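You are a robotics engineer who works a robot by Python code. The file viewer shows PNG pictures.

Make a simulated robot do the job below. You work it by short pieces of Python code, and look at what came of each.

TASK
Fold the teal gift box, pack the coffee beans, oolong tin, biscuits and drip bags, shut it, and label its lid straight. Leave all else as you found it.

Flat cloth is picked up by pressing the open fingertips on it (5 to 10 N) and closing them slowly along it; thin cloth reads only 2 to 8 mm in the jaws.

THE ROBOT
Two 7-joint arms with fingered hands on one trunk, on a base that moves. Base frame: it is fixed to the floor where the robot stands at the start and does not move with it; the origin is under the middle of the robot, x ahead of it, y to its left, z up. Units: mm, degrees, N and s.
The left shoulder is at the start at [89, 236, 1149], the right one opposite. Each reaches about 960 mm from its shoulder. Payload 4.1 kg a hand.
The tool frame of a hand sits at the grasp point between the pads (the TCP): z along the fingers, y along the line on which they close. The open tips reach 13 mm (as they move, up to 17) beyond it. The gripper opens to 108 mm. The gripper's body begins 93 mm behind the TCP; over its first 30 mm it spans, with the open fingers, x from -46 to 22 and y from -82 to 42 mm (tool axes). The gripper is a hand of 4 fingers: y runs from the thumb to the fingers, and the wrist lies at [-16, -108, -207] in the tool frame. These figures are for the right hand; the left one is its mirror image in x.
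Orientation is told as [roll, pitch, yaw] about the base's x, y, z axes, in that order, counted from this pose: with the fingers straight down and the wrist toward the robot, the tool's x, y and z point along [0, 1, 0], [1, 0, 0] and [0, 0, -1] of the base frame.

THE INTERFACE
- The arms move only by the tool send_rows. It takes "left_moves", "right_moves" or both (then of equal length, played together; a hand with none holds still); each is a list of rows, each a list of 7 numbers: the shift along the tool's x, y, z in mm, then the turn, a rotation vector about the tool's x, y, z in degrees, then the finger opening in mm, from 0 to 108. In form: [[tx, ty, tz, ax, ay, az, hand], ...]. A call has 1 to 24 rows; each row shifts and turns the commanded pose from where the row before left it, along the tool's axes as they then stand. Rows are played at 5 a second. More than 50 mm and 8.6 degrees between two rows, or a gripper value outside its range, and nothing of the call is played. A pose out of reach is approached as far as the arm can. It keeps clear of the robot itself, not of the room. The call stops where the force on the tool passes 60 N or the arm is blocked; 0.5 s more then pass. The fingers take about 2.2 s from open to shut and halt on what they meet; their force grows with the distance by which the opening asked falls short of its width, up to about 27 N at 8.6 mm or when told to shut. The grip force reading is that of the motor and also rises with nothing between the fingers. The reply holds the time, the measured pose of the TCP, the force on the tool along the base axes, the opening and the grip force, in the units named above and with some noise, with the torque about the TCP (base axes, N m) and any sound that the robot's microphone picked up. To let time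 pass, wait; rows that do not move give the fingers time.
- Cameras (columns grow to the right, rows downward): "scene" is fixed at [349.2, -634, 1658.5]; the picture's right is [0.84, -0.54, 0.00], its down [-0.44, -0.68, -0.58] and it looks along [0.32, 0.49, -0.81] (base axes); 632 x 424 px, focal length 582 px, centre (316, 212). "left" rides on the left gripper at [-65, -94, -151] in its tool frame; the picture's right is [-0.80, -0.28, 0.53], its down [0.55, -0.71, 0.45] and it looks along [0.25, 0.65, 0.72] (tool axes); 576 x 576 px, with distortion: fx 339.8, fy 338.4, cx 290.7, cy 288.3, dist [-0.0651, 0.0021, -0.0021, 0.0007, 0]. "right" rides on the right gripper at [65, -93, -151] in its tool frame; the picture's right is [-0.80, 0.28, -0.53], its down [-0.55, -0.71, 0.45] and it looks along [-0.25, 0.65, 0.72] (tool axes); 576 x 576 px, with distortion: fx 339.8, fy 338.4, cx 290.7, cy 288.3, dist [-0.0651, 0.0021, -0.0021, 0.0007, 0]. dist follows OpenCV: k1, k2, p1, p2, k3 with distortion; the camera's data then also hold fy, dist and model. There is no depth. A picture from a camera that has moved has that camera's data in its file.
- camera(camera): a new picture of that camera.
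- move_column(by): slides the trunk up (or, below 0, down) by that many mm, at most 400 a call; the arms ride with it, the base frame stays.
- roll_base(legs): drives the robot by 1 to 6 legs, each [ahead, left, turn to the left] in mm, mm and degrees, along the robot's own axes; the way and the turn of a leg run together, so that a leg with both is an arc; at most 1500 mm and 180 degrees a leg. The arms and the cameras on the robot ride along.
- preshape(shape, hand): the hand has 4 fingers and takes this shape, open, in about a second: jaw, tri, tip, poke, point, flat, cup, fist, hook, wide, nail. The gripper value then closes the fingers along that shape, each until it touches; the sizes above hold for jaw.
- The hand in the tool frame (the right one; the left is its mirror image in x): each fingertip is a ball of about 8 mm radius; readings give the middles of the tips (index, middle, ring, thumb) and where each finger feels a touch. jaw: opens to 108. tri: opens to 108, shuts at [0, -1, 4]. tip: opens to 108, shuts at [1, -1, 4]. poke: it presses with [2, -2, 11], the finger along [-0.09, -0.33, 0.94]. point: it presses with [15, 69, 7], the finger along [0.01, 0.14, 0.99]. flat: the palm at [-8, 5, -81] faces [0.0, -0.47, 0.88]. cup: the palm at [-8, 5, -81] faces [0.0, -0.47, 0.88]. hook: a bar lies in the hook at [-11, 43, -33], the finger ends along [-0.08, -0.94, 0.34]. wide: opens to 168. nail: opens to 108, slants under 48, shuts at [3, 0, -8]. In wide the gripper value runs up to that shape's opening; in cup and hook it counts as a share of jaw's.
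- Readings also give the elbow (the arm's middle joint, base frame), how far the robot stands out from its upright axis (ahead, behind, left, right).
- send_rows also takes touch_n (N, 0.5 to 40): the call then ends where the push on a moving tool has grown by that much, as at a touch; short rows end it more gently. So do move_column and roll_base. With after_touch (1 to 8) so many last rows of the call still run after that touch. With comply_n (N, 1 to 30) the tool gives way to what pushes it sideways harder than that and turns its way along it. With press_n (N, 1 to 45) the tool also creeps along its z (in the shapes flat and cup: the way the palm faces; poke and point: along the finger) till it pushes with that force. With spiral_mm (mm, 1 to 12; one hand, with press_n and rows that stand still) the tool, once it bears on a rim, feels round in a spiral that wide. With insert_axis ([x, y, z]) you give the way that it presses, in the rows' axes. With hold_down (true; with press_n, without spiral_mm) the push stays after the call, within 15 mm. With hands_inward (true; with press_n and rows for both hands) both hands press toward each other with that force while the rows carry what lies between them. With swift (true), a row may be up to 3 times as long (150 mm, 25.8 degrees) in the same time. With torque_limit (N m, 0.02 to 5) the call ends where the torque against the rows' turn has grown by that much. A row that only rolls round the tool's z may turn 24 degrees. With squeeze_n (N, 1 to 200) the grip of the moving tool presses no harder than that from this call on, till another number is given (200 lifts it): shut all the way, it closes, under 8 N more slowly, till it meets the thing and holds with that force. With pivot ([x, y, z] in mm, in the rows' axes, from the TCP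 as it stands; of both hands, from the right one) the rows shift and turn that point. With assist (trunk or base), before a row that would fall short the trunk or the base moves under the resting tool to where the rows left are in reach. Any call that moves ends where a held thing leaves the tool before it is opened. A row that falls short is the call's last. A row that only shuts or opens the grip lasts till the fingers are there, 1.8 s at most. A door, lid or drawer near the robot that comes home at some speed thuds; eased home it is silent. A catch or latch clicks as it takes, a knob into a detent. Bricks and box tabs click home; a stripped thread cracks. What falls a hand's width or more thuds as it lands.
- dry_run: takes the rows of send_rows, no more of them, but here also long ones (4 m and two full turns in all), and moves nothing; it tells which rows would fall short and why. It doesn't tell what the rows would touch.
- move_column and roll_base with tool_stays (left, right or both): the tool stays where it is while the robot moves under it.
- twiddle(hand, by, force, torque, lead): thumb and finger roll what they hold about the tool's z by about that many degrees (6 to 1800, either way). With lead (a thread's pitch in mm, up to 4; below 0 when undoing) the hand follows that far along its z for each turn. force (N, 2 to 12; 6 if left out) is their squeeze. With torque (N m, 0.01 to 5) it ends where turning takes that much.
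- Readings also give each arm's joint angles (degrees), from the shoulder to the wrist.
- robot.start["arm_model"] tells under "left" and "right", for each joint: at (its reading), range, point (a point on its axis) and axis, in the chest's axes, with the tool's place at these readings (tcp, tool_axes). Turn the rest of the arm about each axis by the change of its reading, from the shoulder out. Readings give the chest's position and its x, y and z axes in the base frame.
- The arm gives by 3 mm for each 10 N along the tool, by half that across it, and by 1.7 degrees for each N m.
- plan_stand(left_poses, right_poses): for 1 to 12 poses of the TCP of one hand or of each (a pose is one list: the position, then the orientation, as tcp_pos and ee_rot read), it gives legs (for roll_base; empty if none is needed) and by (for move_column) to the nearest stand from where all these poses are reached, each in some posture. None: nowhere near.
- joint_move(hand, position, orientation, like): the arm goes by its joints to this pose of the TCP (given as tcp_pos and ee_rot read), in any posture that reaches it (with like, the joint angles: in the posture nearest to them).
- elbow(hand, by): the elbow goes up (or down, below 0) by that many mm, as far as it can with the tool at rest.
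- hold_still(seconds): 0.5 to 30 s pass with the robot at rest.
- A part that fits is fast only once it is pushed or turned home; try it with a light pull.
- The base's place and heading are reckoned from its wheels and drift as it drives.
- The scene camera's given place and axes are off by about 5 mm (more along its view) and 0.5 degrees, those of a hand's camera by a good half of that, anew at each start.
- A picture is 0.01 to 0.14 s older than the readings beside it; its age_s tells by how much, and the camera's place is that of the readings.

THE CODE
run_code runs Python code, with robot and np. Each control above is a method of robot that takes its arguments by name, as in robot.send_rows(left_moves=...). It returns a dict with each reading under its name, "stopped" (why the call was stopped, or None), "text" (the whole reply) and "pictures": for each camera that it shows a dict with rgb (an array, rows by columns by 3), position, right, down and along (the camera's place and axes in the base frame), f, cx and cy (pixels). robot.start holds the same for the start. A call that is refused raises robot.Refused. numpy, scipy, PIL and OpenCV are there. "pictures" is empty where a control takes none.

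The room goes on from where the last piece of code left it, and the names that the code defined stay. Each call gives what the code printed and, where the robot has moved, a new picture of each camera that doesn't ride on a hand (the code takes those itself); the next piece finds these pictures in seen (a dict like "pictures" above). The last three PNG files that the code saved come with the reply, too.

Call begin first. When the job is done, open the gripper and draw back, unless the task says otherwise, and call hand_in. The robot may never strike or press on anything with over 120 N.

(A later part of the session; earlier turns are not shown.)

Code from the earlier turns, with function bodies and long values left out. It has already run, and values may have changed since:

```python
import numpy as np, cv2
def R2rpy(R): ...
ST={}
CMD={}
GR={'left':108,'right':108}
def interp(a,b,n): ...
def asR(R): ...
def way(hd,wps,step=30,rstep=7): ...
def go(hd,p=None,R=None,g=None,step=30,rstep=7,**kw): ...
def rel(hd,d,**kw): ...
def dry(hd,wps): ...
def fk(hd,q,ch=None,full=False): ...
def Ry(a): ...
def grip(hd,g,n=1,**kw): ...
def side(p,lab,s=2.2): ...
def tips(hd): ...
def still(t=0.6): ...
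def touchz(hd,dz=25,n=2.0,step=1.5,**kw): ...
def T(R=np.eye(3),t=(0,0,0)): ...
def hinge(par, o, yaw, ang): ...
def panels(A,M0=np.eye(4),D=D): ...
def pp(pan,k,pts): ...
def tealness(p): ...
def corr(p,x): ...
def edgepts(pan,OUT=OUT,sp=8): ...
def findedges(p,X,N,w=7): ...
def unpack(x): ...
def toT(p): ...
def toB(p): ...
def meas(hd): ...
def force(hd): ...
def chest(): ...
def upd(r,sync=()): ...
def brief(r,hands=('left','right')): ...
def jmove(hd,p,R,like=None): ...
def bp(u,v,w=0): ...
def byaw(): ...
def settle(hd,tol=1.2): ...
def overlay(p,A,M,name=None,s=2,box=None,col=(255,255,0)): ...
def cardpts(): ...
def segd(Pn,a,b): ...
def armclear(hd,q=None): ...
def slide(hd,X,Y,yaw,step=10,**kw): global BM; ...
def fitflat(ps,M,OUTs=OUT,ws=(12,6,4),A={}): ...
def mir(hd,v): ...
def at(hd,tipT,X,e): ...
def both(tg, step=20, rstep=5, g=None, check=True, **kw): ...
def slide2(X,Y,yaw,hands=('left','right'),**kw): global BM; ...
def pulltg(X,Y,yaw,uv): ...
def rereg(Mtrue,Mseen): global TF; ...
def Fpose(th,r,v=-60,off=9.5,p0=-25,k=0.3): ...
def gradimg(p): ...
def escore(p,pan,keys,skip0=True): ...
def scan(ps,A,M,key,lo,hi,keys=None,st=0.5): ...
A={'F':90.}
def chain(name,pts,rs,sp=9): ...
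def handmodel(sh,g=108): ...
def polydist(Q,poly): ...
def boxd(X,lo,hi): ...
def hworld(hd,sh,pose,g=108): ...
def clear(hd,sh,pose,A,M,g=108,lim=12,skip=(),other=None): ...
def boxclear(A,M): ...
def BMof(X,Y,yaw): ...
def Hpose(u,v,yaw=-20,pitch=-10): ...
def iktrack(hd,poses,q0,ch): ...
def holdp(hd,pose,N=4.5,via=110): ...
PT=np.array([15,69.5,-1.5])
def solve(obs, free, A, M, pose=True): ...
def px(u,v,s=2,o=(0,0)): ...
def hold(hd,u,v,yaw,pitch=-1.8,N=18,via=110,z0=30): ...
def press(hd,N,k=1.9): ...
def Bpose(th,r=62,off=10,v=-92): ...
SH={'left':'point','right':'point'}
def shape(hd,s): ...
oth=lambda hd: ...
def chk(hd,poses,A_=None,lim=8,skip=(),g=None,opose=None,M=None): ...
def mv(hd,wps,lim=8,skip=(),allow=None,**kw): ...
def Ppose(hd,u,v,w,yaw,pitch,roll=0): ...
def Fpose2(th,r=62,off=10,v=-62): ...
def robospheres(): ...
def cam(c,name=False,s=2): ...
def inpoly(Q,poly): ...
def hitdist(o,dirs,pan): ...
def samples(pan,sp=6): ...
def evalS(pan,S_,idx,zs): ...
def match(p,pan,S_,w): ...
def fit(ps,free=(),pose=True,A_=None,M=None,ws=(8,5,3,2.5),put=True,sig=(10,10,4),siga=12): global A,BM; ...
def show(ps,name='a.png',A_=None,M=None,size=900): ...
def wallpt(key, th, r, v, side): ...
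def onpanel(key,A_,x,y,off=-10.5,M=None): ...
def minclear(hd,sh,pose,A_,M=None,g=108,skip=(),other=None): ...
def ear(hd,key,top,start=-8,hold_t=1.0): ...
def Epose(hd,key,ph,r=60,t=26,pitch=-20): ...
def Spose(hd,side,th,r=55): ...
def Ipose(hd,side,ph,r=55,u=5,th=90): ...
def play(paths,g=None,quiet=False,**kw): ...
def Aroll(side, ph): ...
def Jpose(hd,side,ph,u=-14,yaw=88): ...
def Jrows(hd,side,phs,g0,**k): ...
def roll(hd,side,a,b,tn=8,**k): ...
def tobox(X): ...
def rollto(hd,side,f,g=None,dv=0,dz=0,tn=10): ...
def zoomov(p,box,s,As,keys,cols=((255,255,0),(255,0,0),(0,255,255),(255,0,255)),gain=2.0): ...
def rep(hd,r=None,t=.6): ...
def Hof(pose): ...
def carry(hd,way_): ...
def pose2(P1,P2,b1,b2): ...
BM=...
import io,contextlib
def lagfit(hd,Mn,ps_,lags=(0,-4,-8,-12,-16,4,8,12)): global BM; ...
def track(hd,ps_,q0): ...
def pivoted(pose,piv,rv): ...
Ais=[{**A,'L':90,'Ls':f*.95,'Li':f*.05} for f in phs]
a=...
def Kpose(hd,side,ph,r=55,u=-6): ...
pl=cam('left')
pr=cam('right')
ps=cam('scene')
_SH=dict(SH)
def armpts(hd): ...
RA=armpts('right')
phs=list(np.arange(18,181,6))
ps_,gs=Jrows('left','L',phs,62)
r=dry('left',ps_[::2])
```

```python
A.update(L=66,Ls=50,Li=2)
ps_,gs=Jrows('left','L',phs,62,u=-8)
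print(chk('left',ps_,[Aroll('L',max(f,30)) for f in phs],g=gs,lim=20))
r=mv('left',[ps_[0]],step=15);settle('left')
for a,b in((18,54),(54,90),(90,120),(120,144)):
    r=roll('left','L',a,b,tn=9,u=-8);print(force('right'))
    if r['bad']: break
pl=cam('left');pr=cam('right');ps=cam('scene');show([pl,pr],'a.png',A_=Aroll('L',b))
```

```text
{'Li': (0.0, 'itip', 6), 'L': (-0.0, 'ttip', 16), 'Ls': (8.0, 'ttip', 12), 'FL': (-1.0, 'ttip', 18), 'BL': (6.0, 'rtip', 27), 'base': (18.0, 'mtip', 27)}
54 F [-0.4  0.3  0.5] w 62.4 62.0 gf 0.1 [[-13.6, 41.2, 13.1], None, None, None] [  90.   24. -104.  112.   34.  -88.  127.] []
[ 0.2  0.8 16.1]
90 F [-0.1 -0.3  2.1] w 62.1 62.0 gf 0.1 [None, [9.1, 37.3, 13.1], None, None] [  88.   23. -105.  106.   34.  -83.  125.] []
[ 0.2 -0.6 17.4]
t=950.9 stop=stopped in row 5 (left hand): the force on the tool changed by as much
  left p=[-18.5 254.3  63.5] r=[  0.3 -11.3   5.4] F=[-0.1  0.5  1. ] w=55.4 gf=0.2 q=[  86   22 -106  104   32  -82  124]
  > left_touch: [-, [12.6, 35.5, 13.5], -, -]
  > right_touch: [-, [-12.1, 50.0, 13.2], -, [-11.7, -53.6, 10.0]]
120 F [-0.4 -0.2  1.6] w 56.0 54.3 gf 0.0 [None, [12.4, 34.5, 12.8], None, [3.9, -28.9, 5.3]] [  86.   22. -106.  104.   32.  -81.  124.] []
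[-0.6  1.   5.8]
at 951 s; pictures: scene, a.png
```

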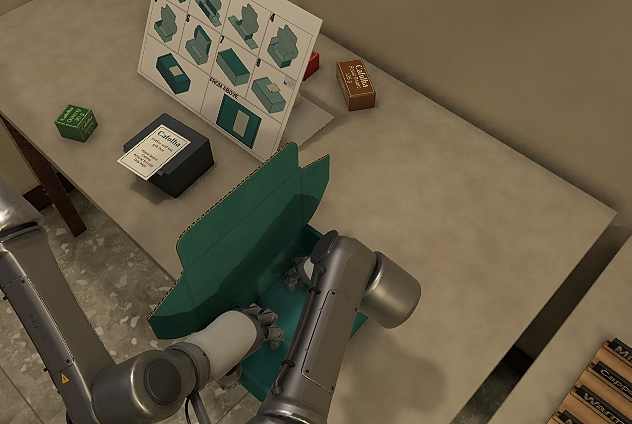

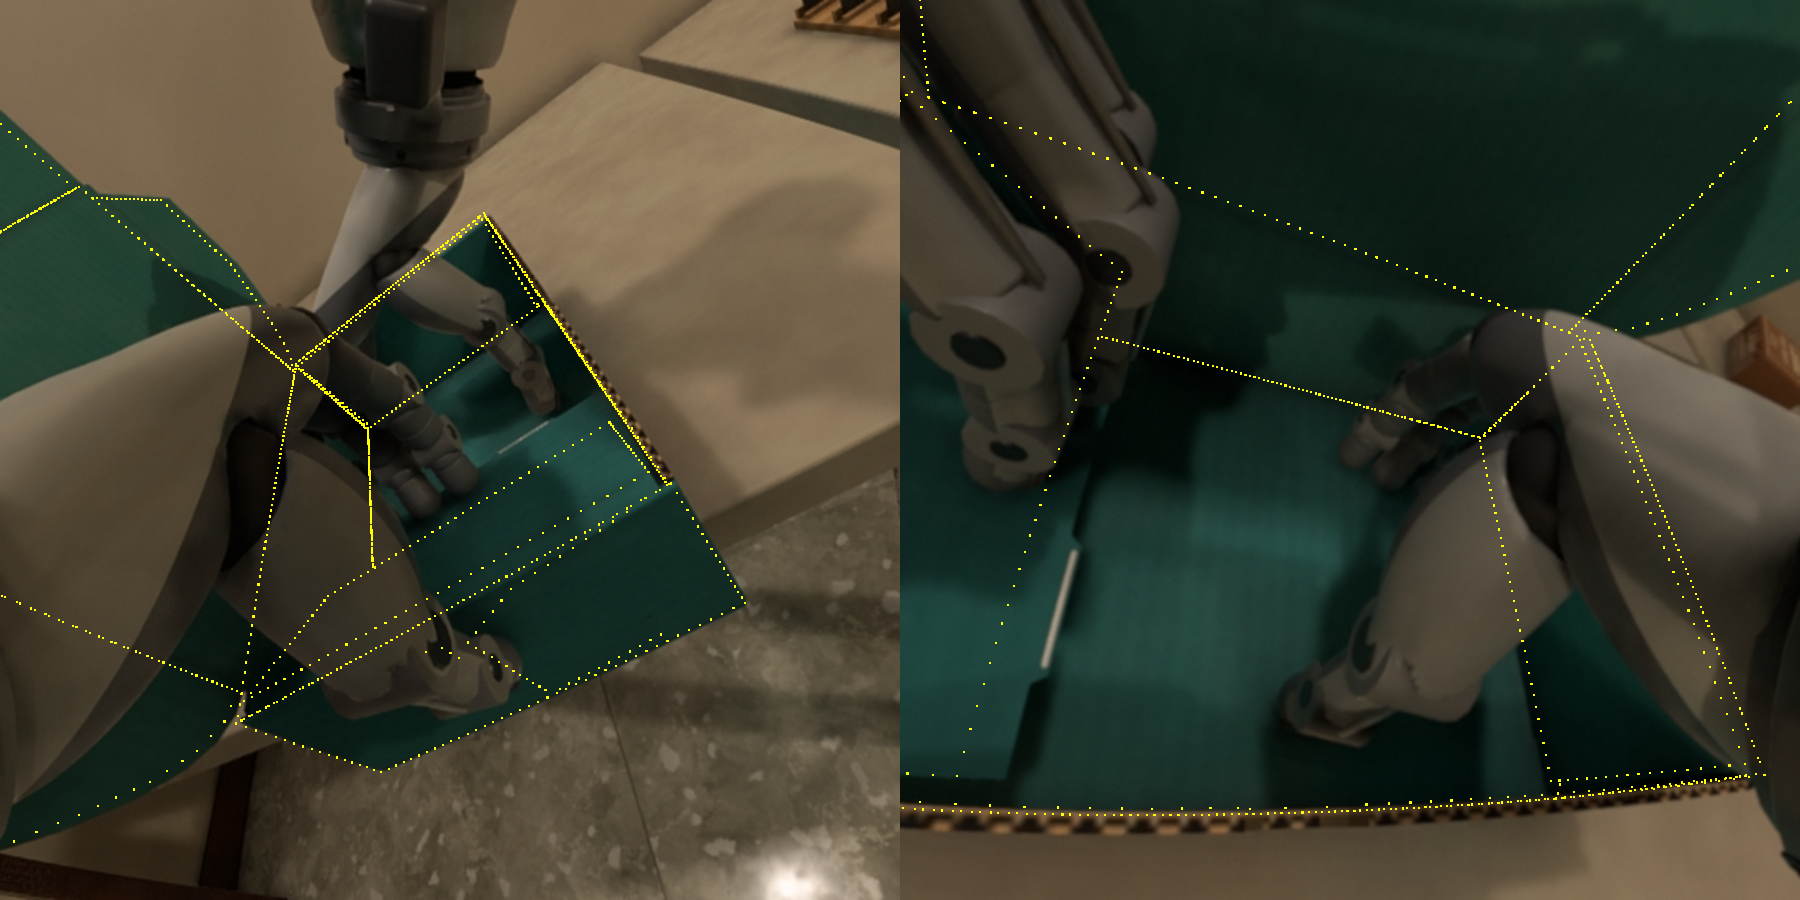

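```python
CMD['right']=(meas('right')[0]+[0,0,-1.5],meas('right')[1]);r=press('right',17,2.5)
def rollto(hd,side,f,g=None,dv=0,dz=0,tn=10,u=-8,n=3):
    ps_,gs=Jrows(hd,side,[f],GR[hd],u=u);p,R=ps_[0];s=1 if side=='R' else -1
    p=p-s*dv*BM[:3,1]+[0,0,dz];g=gs[0] if g is None else g
    r=play({hd:interp(CMD[hd],(p,R),n)},{hd:g},touch_n=tn,quiet=True);print(f,end=' ');rep(hd,r);return r
for f in(126,135,144,153):
    r=rollto('left','L',f,dv=1.5,tn=12)
    if r['bad']: break
print(force('right'))
```

```text
t=953.0 stop=
  right p=[116.9 269.1  13.6] r=[ 8.1 -1.4 73.2] F=[-1.7 -0.5 14.3] w=82.5 gf=0.2 q=[ 72  17 -56  33 103 -65 -55]
  > left_mean force: [0.0, -0.42, 1.43]
  > left_touch: [-, [11.8, 34.2, 12.6], -, [3.0, -28.2, 5.0]]
  > right_mean force: [-1.07, -0.44, 14.58]
  > right_touch: [-, [-13.2, 49.5, 11.5], -, [-12.1, -54.1, 9.8]]
126 F [-0.   0.4  2.9] w 43.7 49.2 gf 1.0 [None, [12.8, 29.4, 12.5], [31.2, 24.0, 7.7], [2.0, -23.2, 4.1]] tcp [-10.4 104.   55.7] []
135 F [-0.3 -1.3  2.3] w 44.4 44.5 gf 0.1 [[-8.0, 25.8, 9.8], [14.4, 29.0, 12.7], None, None] tcp [ -9.6 105.5  50.2] []
144 F [-0.8 -0.6  2.5] w 37.8 38.9 gf 0.4 [[-8.6, 22.2, 7.7], [8.2, 22.0, 8.4], [27.0, 19.3, 4.3], None] tcp [ -8.1 108.6  45.4] []
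153 F [0.3 0.1 2.7] w 31.5 32.7 gf 1.4 [[-7.9, 18.0, 6.9], [10.0, 17.6, 6.7], [27.9, 17.1, 3.5], [1.1, -13.9, 2.7]] tcp [ -9.2 111.5  41. ] []
[-2.3  0.1 14.5]
at 960 s; pictures: scene
```

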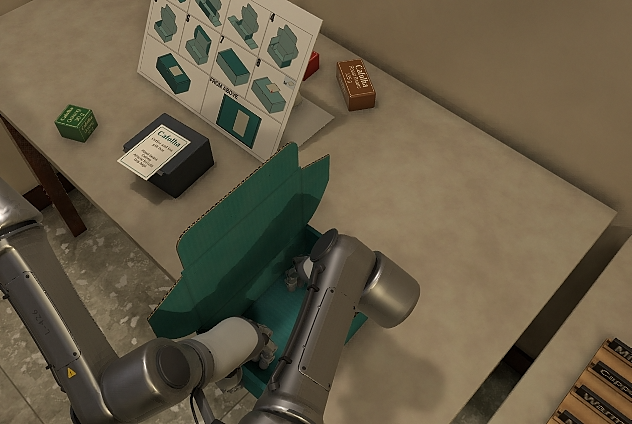

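```python
pl=cam('left');pr=cam('right');ps=cam('scene');A.update(L=90,Ls=88,Li=63);fit([ps,pl,pr],[]);show([pl,pr],'a.png')
print(tobox(meas('left')[0]),tobox(tips('left')))
Rl=asR([0,0,byaw()-88])
r=rollto('left','L',160,g=27,dv=1,tn=12)
print(chk('left',[(bp(-8,111.5,18),Rl),(bp(-8,120,18),Rl)],[Aroll('L',163),Aroll('L',180)],g=[35,10],lim=14))
r=play({'left':interp(CMD['left'],(bp(-8,111.5,36),Rl),3)},{'left':35},quiet=True);rep('left',r)
r=go('left',bp(-8,111.5,19),step=3,touch_n=7,quiet=True);rep('left',r)
```

```text
fit [ 82.9 269.9  93.3] {} [108, 98, 41] med 0.47
[[ -9.1 113.5  41. ]] [[-16.8  90.6  38. ]
 [  1.1  88.4  38.1]
 [ 18.8  92.4  42.6]
 [ -9.  135.1  37. ]]
160 F [0.3 2.2 3.8] w 31.1 27.0 gf 11.4 [[-8.0, 15.1, 6.1], [10.1, 16.3, 6.1], [27.8, 15.0, 2.9], [1.5, -13.5, 3.1]] tcp [ -9.  114.8  37.5] []
{'base': (4.0, 'mtip', 0), 'FL': (-2.0, 'ttip', 1), 'BL': (7.0, 'rtip', 1), 'L': (-2.0, 'ttip', 1), 'Ls': (11.0, 't0', 0), 'Li': (0.0, 'rtip', 1), 'table': (6.0, 'itip', 0)}
F [-0.1  0.8  1.3] w 36.8 35.0 gf 0.0 [[-8.5, 18.0, 6.9], [9.4, 17.8, 7.4], None, [0.6, -17.6, 1.9]] tcp [ -7.1 112.3  36. ] []
F [0.4 1.  3.2] w 34.7 35.0 gf 0.0 [[-8.9, 16.9, 5.8], None, [27.8, 16.4, 2.8], [1.3, -16.1, 3.4]] tcp [ -8.6 111.   19.5] []
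at 965 s; pictures: scene, a.png
```

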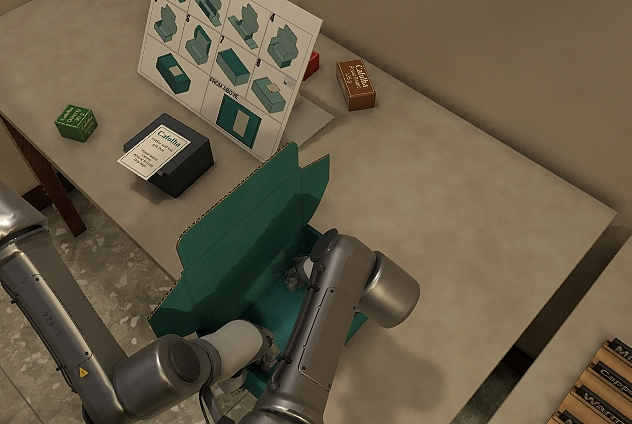

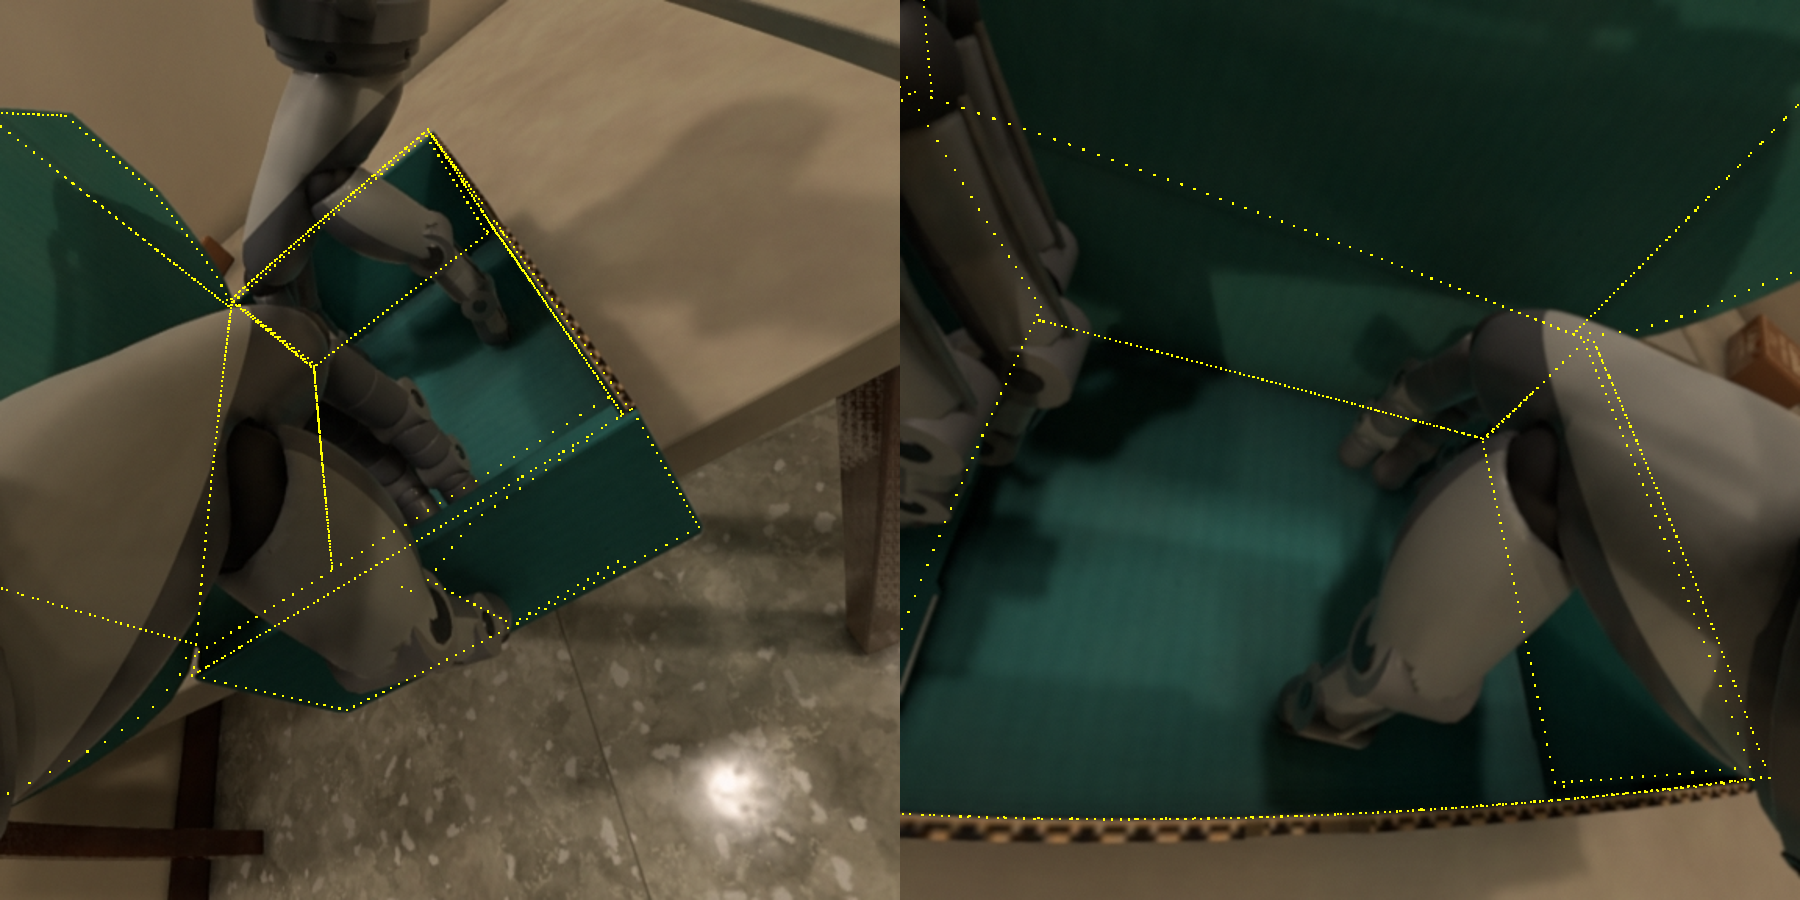

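```python
for g,v in((27,113),(20,114.5),(12,116.5),(3,118.5),(0,120.5)):
    r=play({'left':interp(CMD['left'],(bp(-8,v,18),Rl),2)},{'left':g},quiet=True,squeeze_n=200);rep('left',r)
print(force('right'))
```

```text
F [0.4 2.2 2.4] w 30.3 27.0 gf 8.1 [None, None, [28.0, 14.8, 2.7], [0.6, -14.2, 3.4]] tcp [ -7.7 112.7  17.4] []
F [0.7 5.2 1.7] w 23.7 20.0 gf 11.7 [[-8.2, 12.3, 4.8], [10.3, 11.8, 5.1], [27.7, 11.7, 1.3], [0.1, -13.2, 4.0]] tcp [ -7.2 114.4  18.1] []
F [1.6 7.2 2.1] w 18.8 12.0 gf 22.4 [[-8.6, 9.9, 4.0], [9.5, 9.7, 3.4], [28.4, 9.7, 0.8], [-0.6, -9.9, 1.7]] tcp [ -7.4 118.1  18.2] []
F [1.1 6.5 0.6] w 17.8 3.0 gf 26.7 [[-8.2, 7.5, 2.5], [10.3, 8.1, 2.8], [28.0, 9.3, -0.1], [-1.0, -7.8, 1.0]] tcp [ -8.9 119.1  16.6] []
F [ 0.8  6.2 -0. ] w 10.4 0.0 gf 27.8 [[-9.0, 5.3, 3.0], [10.6, 4.9, 2.8], [28.4, 5.9, -1.0], [-0.7, -3.8, 1.1]] tcp [ -7.4 121.7  16.7] []
[ 2.3 -1.  13.4]
at 973 s; pictures: scene
```

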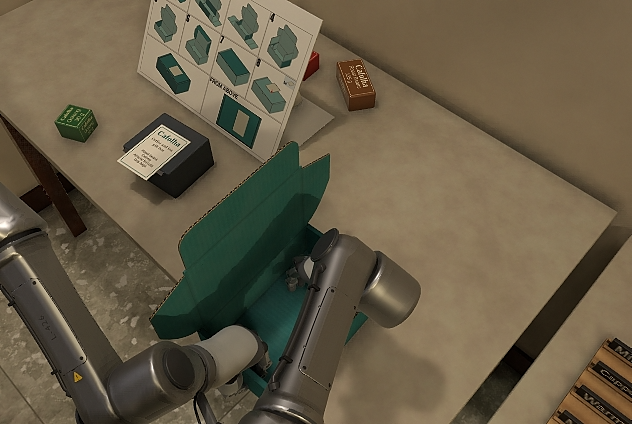

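```python
r=rel('left',2.0*BM[:3,1],step=1,quiet=True);rep('left',r)
for g in (14,22,36):
    r=play({'left':[CMD['left']]*2},{'left':g},quiet=True);rep('left',r)
pl=cam('left');pr=cam('right');ps=cam('scene');A.update(L=90,Ls=90,Li=90);fit([ps,pl,pr],[]);show([pl,pr],'a.png')
```

```text
F [0.9 2.2 0.3] w 10.9 0.0 gf 27.5 [[-7.9, 4.3, 2.7], [10.2, 6.4, 3.7], [27.8, 6.3, -1.2], [-1.2, -4.5, 2.1]] tcp [ -7.6 122.4  16.7] []
F [ 0.   0.7 -0.3] w 15.7 14.0 gf 0.2 [None, [9.9, 4.8, 3.6], None, [-0.8, -3.6, 0.8]] tcp [ -7.8 122.4  17.6] ['heard: click, click']
F [-0.4  0.1 -0.2] w 20.9 22.0 gf 0.0 None tcp [ -7.7 122.3  17.7] ['heard: click, click']
F [ 0.1 -0.1 -0.2] w 34.7 36.0 gf 0.0 None tcp [ -7.8 122.4  17.7] []
fit [ 85.2 268.5  93.8] {} [111, 68, 43] med 0.54
at 979 s; pictures: scene, a.png
```

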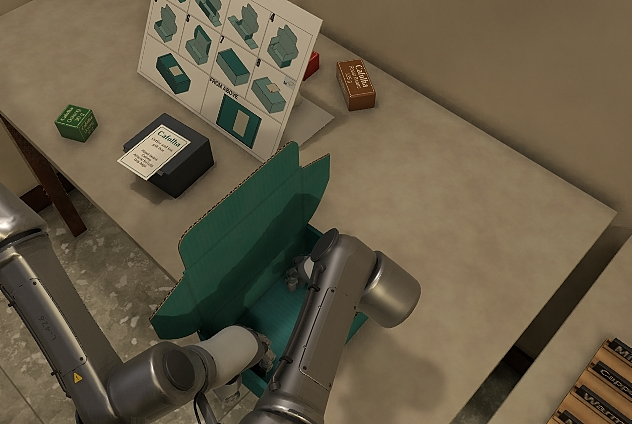

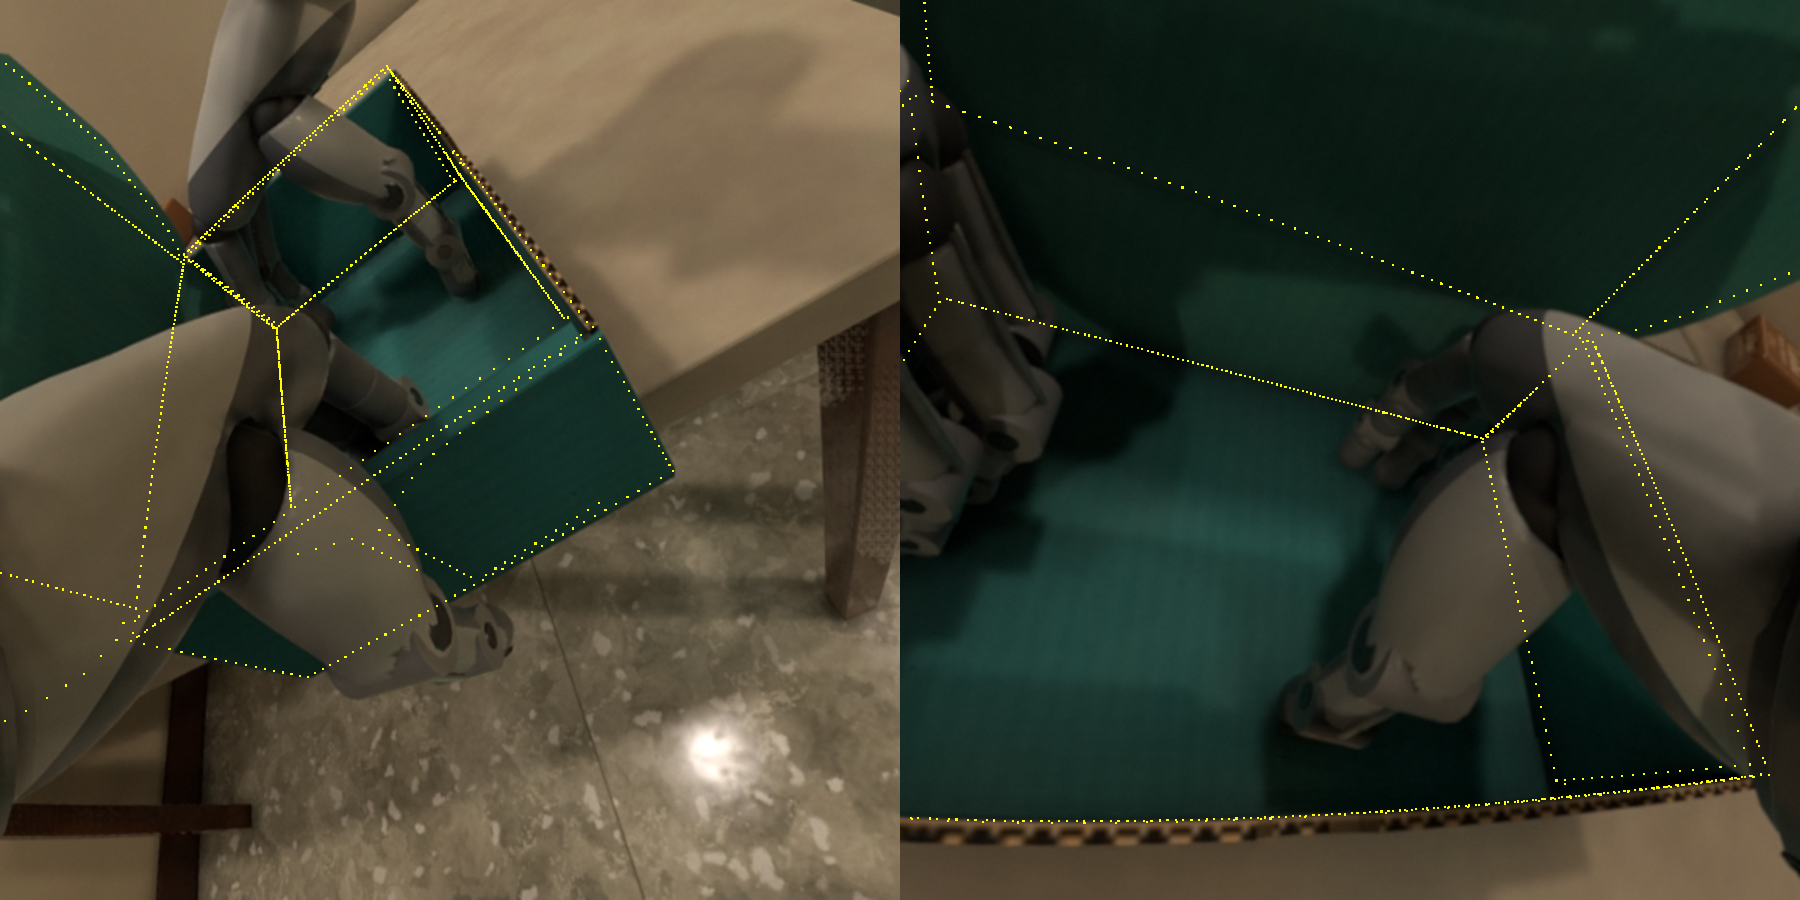

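```python
p,R=CMD['left']
r=mv('left',[(p+[0,0,85],None),(p+[-90,0,125],[0,-15,0])],allow=0);brief(r,('left',))
r=shape('left','point')
pl=cam('left');pr=cam('right');ps=cam('scene');fit([ps,pl,pr],['lid','B','F']);show([ps,pl],'a.png')
def Wpose(hd,key,al,lam=None,s_=47,x=60,pitch=-20,yws=(125,110,92)):
    sg=1 if key=='WL' else -1
    if lam is None: lam=A.get('lid',0)+np.interp(al,[0,35,60,90],[0,13,10,2])
    X=onpanel(key,{**A,'lid':lam,key:al},s_,-sg*x)
    return at(hd,PT,X,[0,pitch,byaw()-sg*np.interp(al,[0,45,90],yws)]),{**A,'lid':lam,key:max(al,0)}
als=np.linspace(-15,90,15);PW=[Wpose('left','WL',a) for a in als]
print(chk('left',[p for p,_ in PW],[a for _,a in PW],lim=20));print([tobox(p[0]+p[1]@mir('left',PT))[0].round() for p,_ in PW[::2]])
e0=PW[0][0];wps=[((-230,330,130),[0,-20,-10]),(e0[0]+[-50,25,0],e0[1]),e0]
print(chk('left',way('left',wps,10,4),lim=20));r=dry('left',wps+[p for p,_ in PW[1::2]])
```

```text
t=981.0 stop=
  left p=[-127.5  252.7  142.5] r=[  0.  -15.1  -0.2] F=[0.1 0.1 0.4] w=34.8 gf=0.1 q=[  93   25 -104  128   32  -97  132]
  > right_touch: [-, [-14.0, 50.8, 11.7], -, [-11.7, -53.2, 9.5]]
left point [[-14.4, 68.9, -1.4], [11.1, -9.2, -53.5], [26.6, -11.3, -63.3], [-11.2, 36.2, -27.6]] 0.0
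fit [ 83.3 268.4  93.9] {'lid': -0.4, 'B': 89.4, 'F': 93.3} [140, 129, 45] med 0.26
{'WL': (3.0, 'itip', 2)}
[array([105., 157., 136.]), array([ 93., 161., 137.]), array([ 75., 162., 136.]), array([ 57., 160., 133.]), array([ 45., 155., 131.]), array([ 37., 147., 131.]), array([ 34., 136., 133.]), array([ 34., 124., 136.])]
{'WL': (14.0, 'itip', 30)}
left hand would fall short: row 2 (row 2: the arm would meet the robot's body; short by 43.0 mm and 8.0 degrees; another posture of the arm reaches the last pose; with assist the robot looks for a place from which the rows are in reach)
left fingertips at the last pose, as now bent (base frame): [[410.0, -287.0, 914.0], [315.0, -280.0, 937.0], [306.0, -265.0, 946.0], [369.0, -291.0, 928.0]]
at 983 s; pictures: scene, a.png
```

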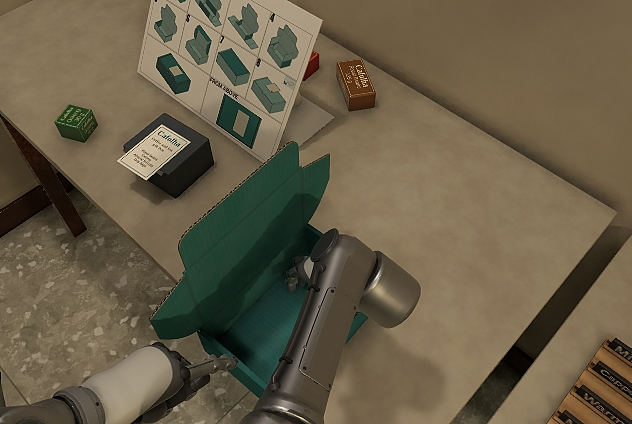

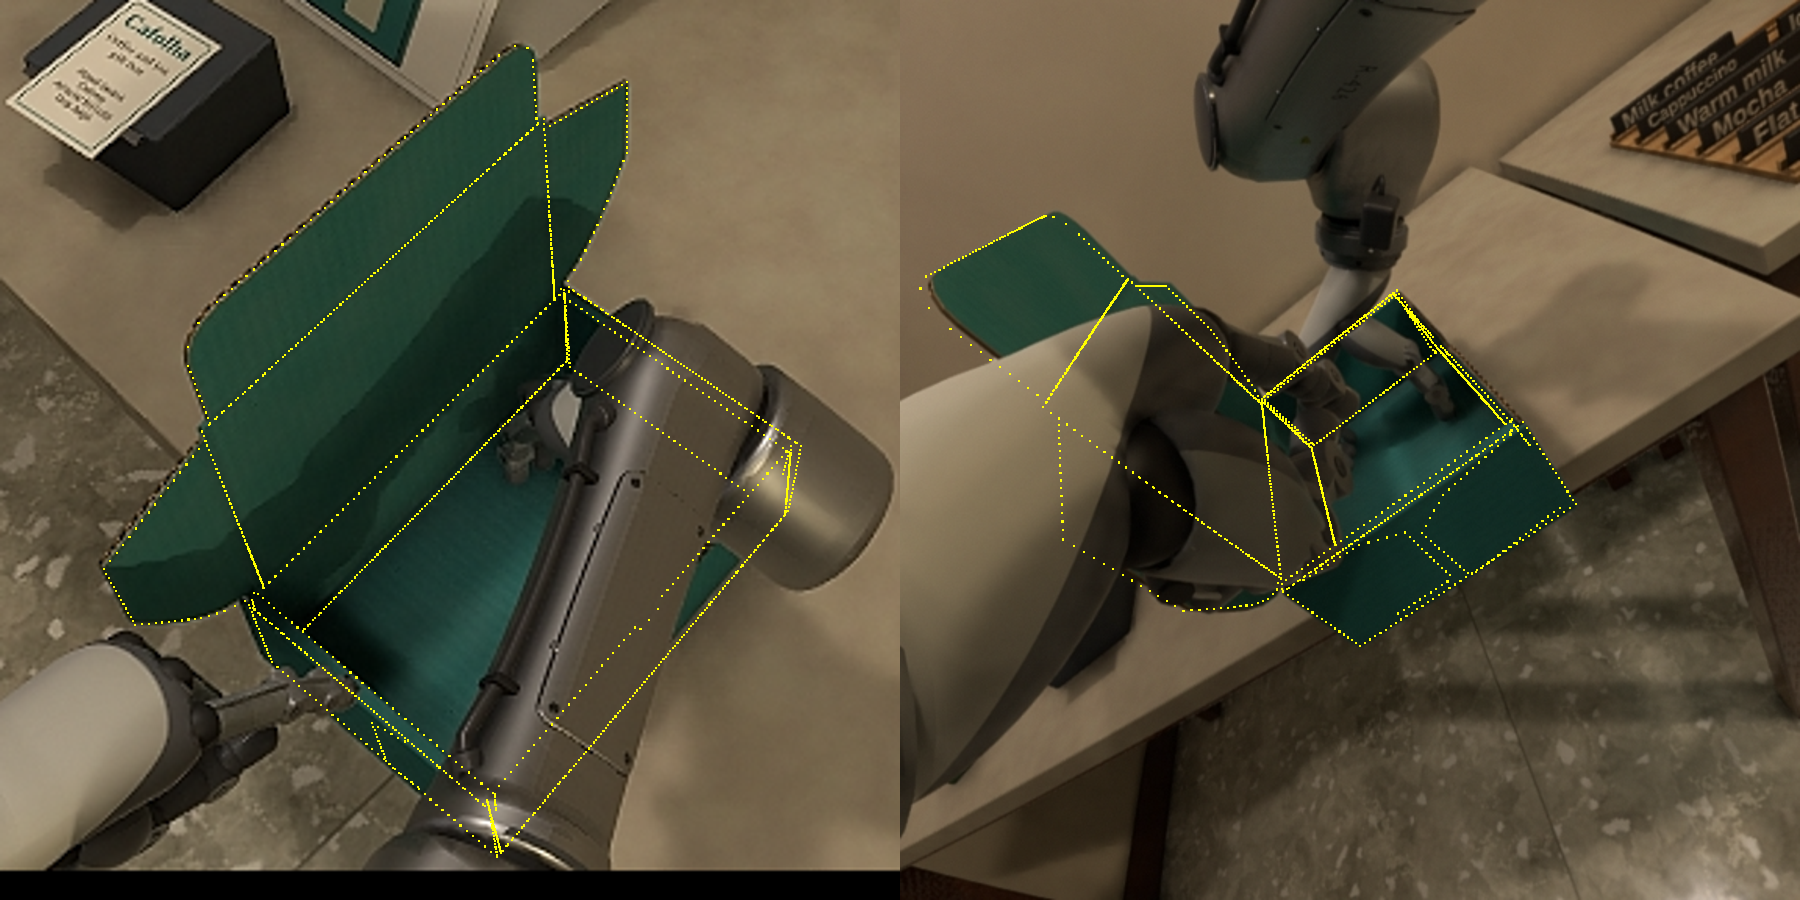

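```python
A.update(F=90,B=90,lid=-.5)
print(e0[0],R2rpy(e0[1]))
for wps in([((-190,290,112),[0,-20,0]),((-190,375,112),[0,-20,-10]),((-170,410,112),[0,-20,-22]),e0],):
    print(chk('left',way('left',wps,10,4),lim=20));r=dry('left',wps+[p for p,_ in PW[1::2]])
```

```text
[-127.9  409.2  111.2] [  0.  -20.  -31.1]
{'WL': (16.0, 'itip', 26)}
every row is in reach
left fingertips at the last pose, as now bent (base frame): [[410.0, -287.0, 914.0], [315.0, -280.0, 937.0], [306.0, -265.0, 946.0], [369.0, -291.0, 928.0]]
at 983 s; pictures: scene
```

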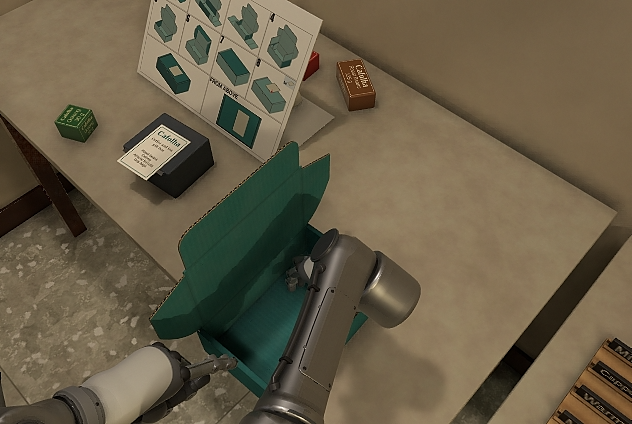

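```python
r=mv('left',wps,step=15);settle('left');brief(r,('left',))
a=-15
for b in(20,45):
    r=play({'left':[Wpose('left','WL',t)[0] for t in np.linspace(a,b,9)[1:]]},touch_n=7,quiet=True);a=b
    rep('left',r,.5)
    pl=cam('left');pr=cam('right');ps=cam('scene')
    best=None
    for lam in(5,12,19):
        with contextlib.redirect_stdout(io.StringIO()): A2,_=fit([ps,pr],['lid','WL'],A_={**A,'lid':lam,'WL':b-lam+10},pose=False,put=False)
        print(round(A2['lid'],1),round(A2['WL'],1),end='; ')
    if r['bad']: break
show([ps,pl],'a.png',A_=A2)
```

```text
t=987.4 stop=
  left p=[-127.1  407.7  111.3] r=[ -0.2 -19.8 -31. ] F=[-0.1 -0.3  0.7] w=0.0 gf=0.1 q=[ 63  62 -98 135  -7 -56  96]
  > right_touch: [-, [-13.4, 49.8, 11.5], -, [-12.6, -54.8, 9.2]]
F [ 3.1  0.  -0.6] w 103.7 108.0 gf 0.1 [[-20.3, 71.8, 4.9], None, None, None] tcp [111.8 212.8 110.3] []
7.9 16.4; 7.9 16.5; 19.2 7.8; F [2.7 1.1 0.4] w 103.7 108.0 gf 0.1 [[-20.7, 72.6, 6.3], None, None, None] tcp [ 80.9 210.6 105.4] []
10.3 50.0; 10.3 42.5; 18.7 34.6;
at 995 s; pictures: scene, a.png
```

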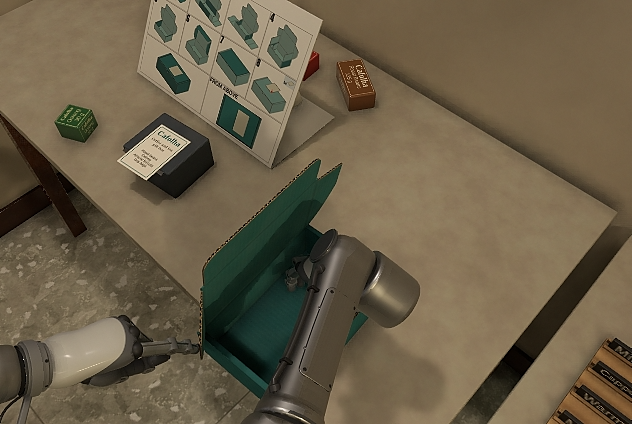

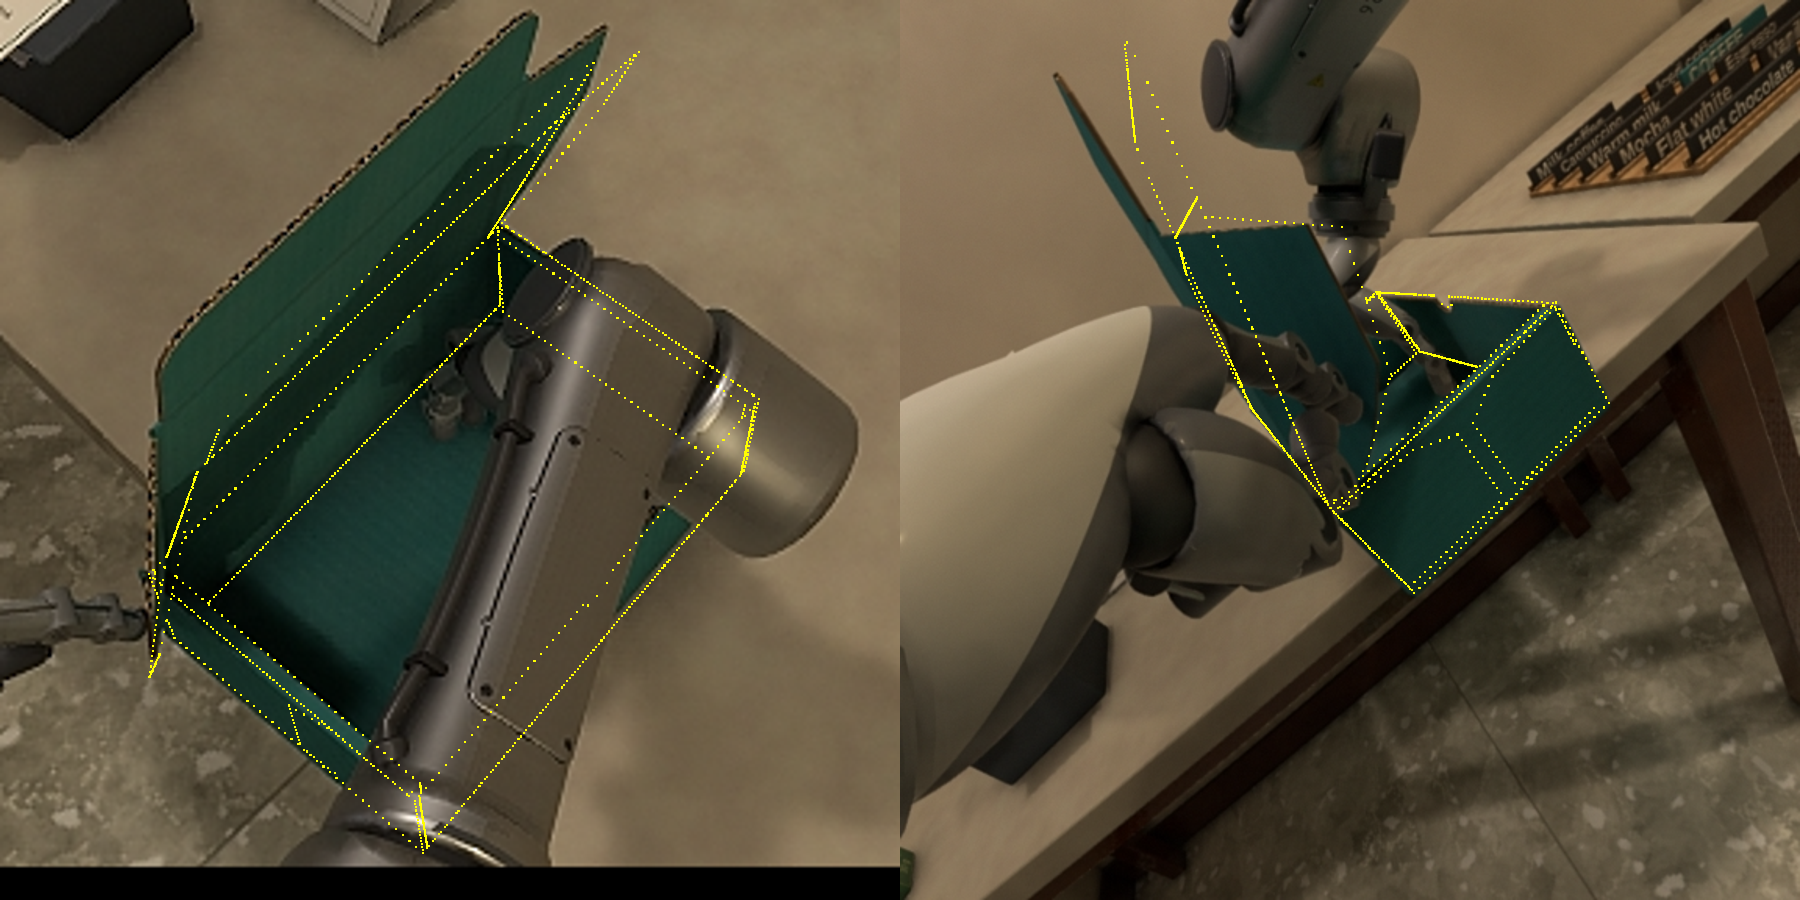

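```python
def multifit(ps_,free,starts,pose=False,put=True):
    global A,BM
    best=None
    for st in starts:
        with contextlib.redirect_stdout(io.StringIO()): A2,M2=fit(ps_,free,A_={**A,**dict(zip(free,st))},pose=pose,put=False)
        pan=panels(A2,M2);S_=samples(pan);n=sum(0 if m is None else len(m[0]) for m in [match(p,pan,S_,2) for p in ps_])
        if best is None or n>best[0]: best=(n,A2,M2)
    print('best',best[0],{k:round(best[1][k],1) for k in free},best[2][:2,3])
    if put: A,BM=best[1],best[2]
    return best[1]
r=play({'left':[Wpose('left','WL',t)[0] for t in np.linspace(45,91,11)[1:]]},touch_n=7,quiet=True);rep('left',r)
pl=cam('left');pr=cam('right');ps=cam('scene');A2=multifit([ps,pl,pr],['lid','WL'],[(2,88),(7,88)],put=False)
r=play({'left':[Wpose('left','WL',t,lam=2)[0] for t in np.linspace(91,35,10)[1:]]},quiet=True);rep('left',r)
pl=cam('left');pr=cam('right');ps=cam('scene');multifit([ps,pl,pr],['lid','WL'],[(0,55),(4,55),(2,62)]);show([ps,pl],'a.png')
```

```text
F [ 0.6  2.4 -0.6] w 103.6 108.0 gf 0.1 [[-11.4, 75.5, 4.9], None, None, None] tcp [ 49.2 188.8 111.2] []
best 360 {'lid': 2.5, 'WL': 88.7} [ 83.3 268.4]
F [ 0.3  0.1 -0. ] w 103.6 108.0 gf 0.0 None tcp [ 99.6 212.6 111.8] []
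best 392 {'lid': 2.9, 'WL': 58.4} [ 83.3 268.4]
at 1001 s; pictures: scene, a.png
```

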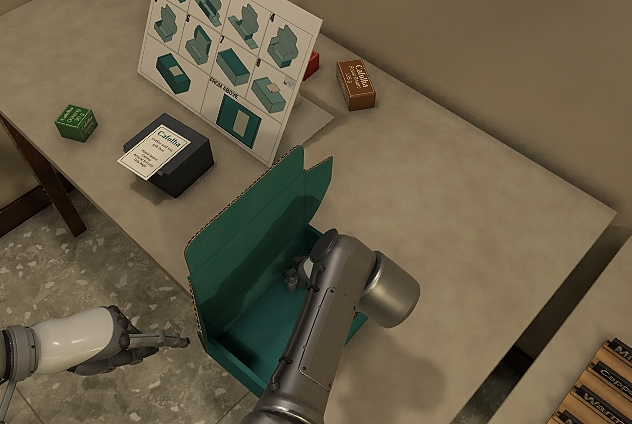

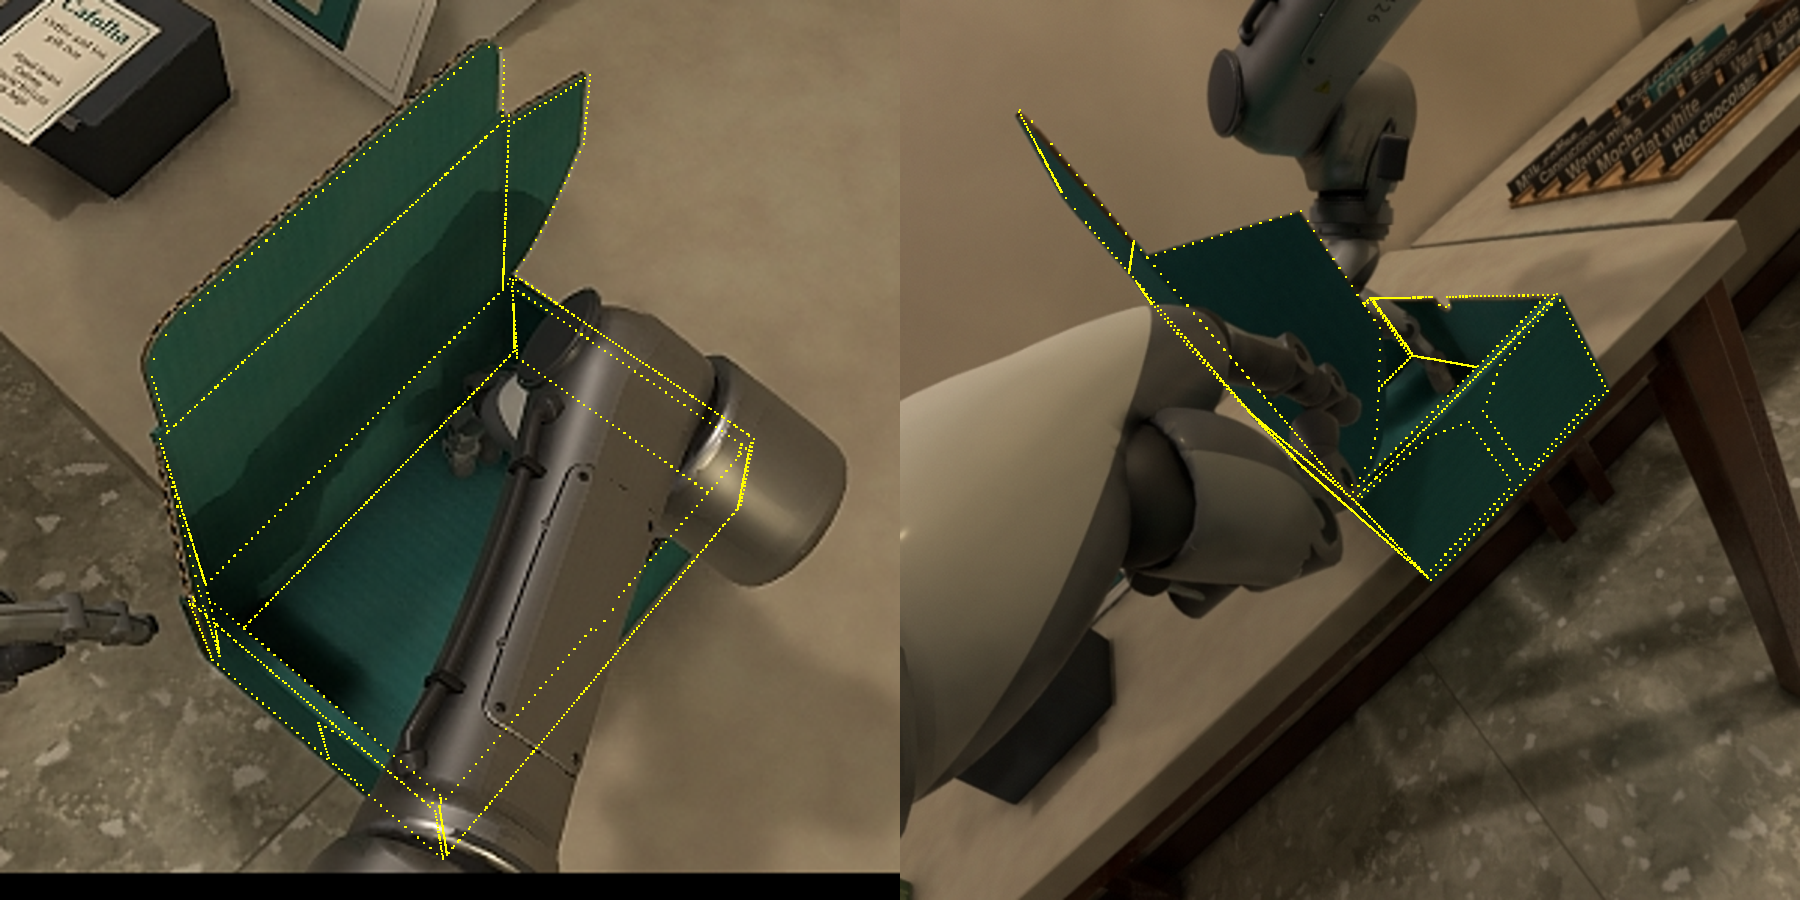

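```python
r=mv('left',[((-140,470,130),[0,-20,-25]),((-60,600,230),[0,-20,-30])],step=20)
r=rel('right',[0,0,8],step=2,quiet=True)
p,R=CMD['right']
r=mv('right',[(p+[0,0,40],[0,-1.8,byaw()-20]),(p+[0,-15,140],None)],allow=2,skip=('itip','mtip','rtip','ttip'));brief(r,('right',))
r=mv('right',[(bp(-81,0,135),[0,0,byaw()])],g=44);brief(r,('right',))
pl=cam('left');pr=cam('right');ps=cam('scene');fit([ps,pl,pr],['lid','WL']);show([ps,pr],'a.png')
```

```text
t=1008.9 stop=
  right p=[113.1 256.6 156. ] r=[ 0.3 -1.5 73.7] F=[ 0.5 -0.2 -0.1] w=84.0 gf=0.0 q=[ 75  35 -60  68  99 -62 -34]
t=1010.0 stop=
  right p=[ 85.8 189.5 134.4] r=[-0.3 -0.1 93.6] F=[ 1.  -0.9 -0.1] w=48.4 gf=7.7 q=[ 72  37 -56  63 108 -75 -60]
fit [ 82.9 269.   93.8] {'lid': 2.0, 'WL': 60.0} [201, 148, 105] med 0.56
at 1010 s; pictures: scene, a.png
```

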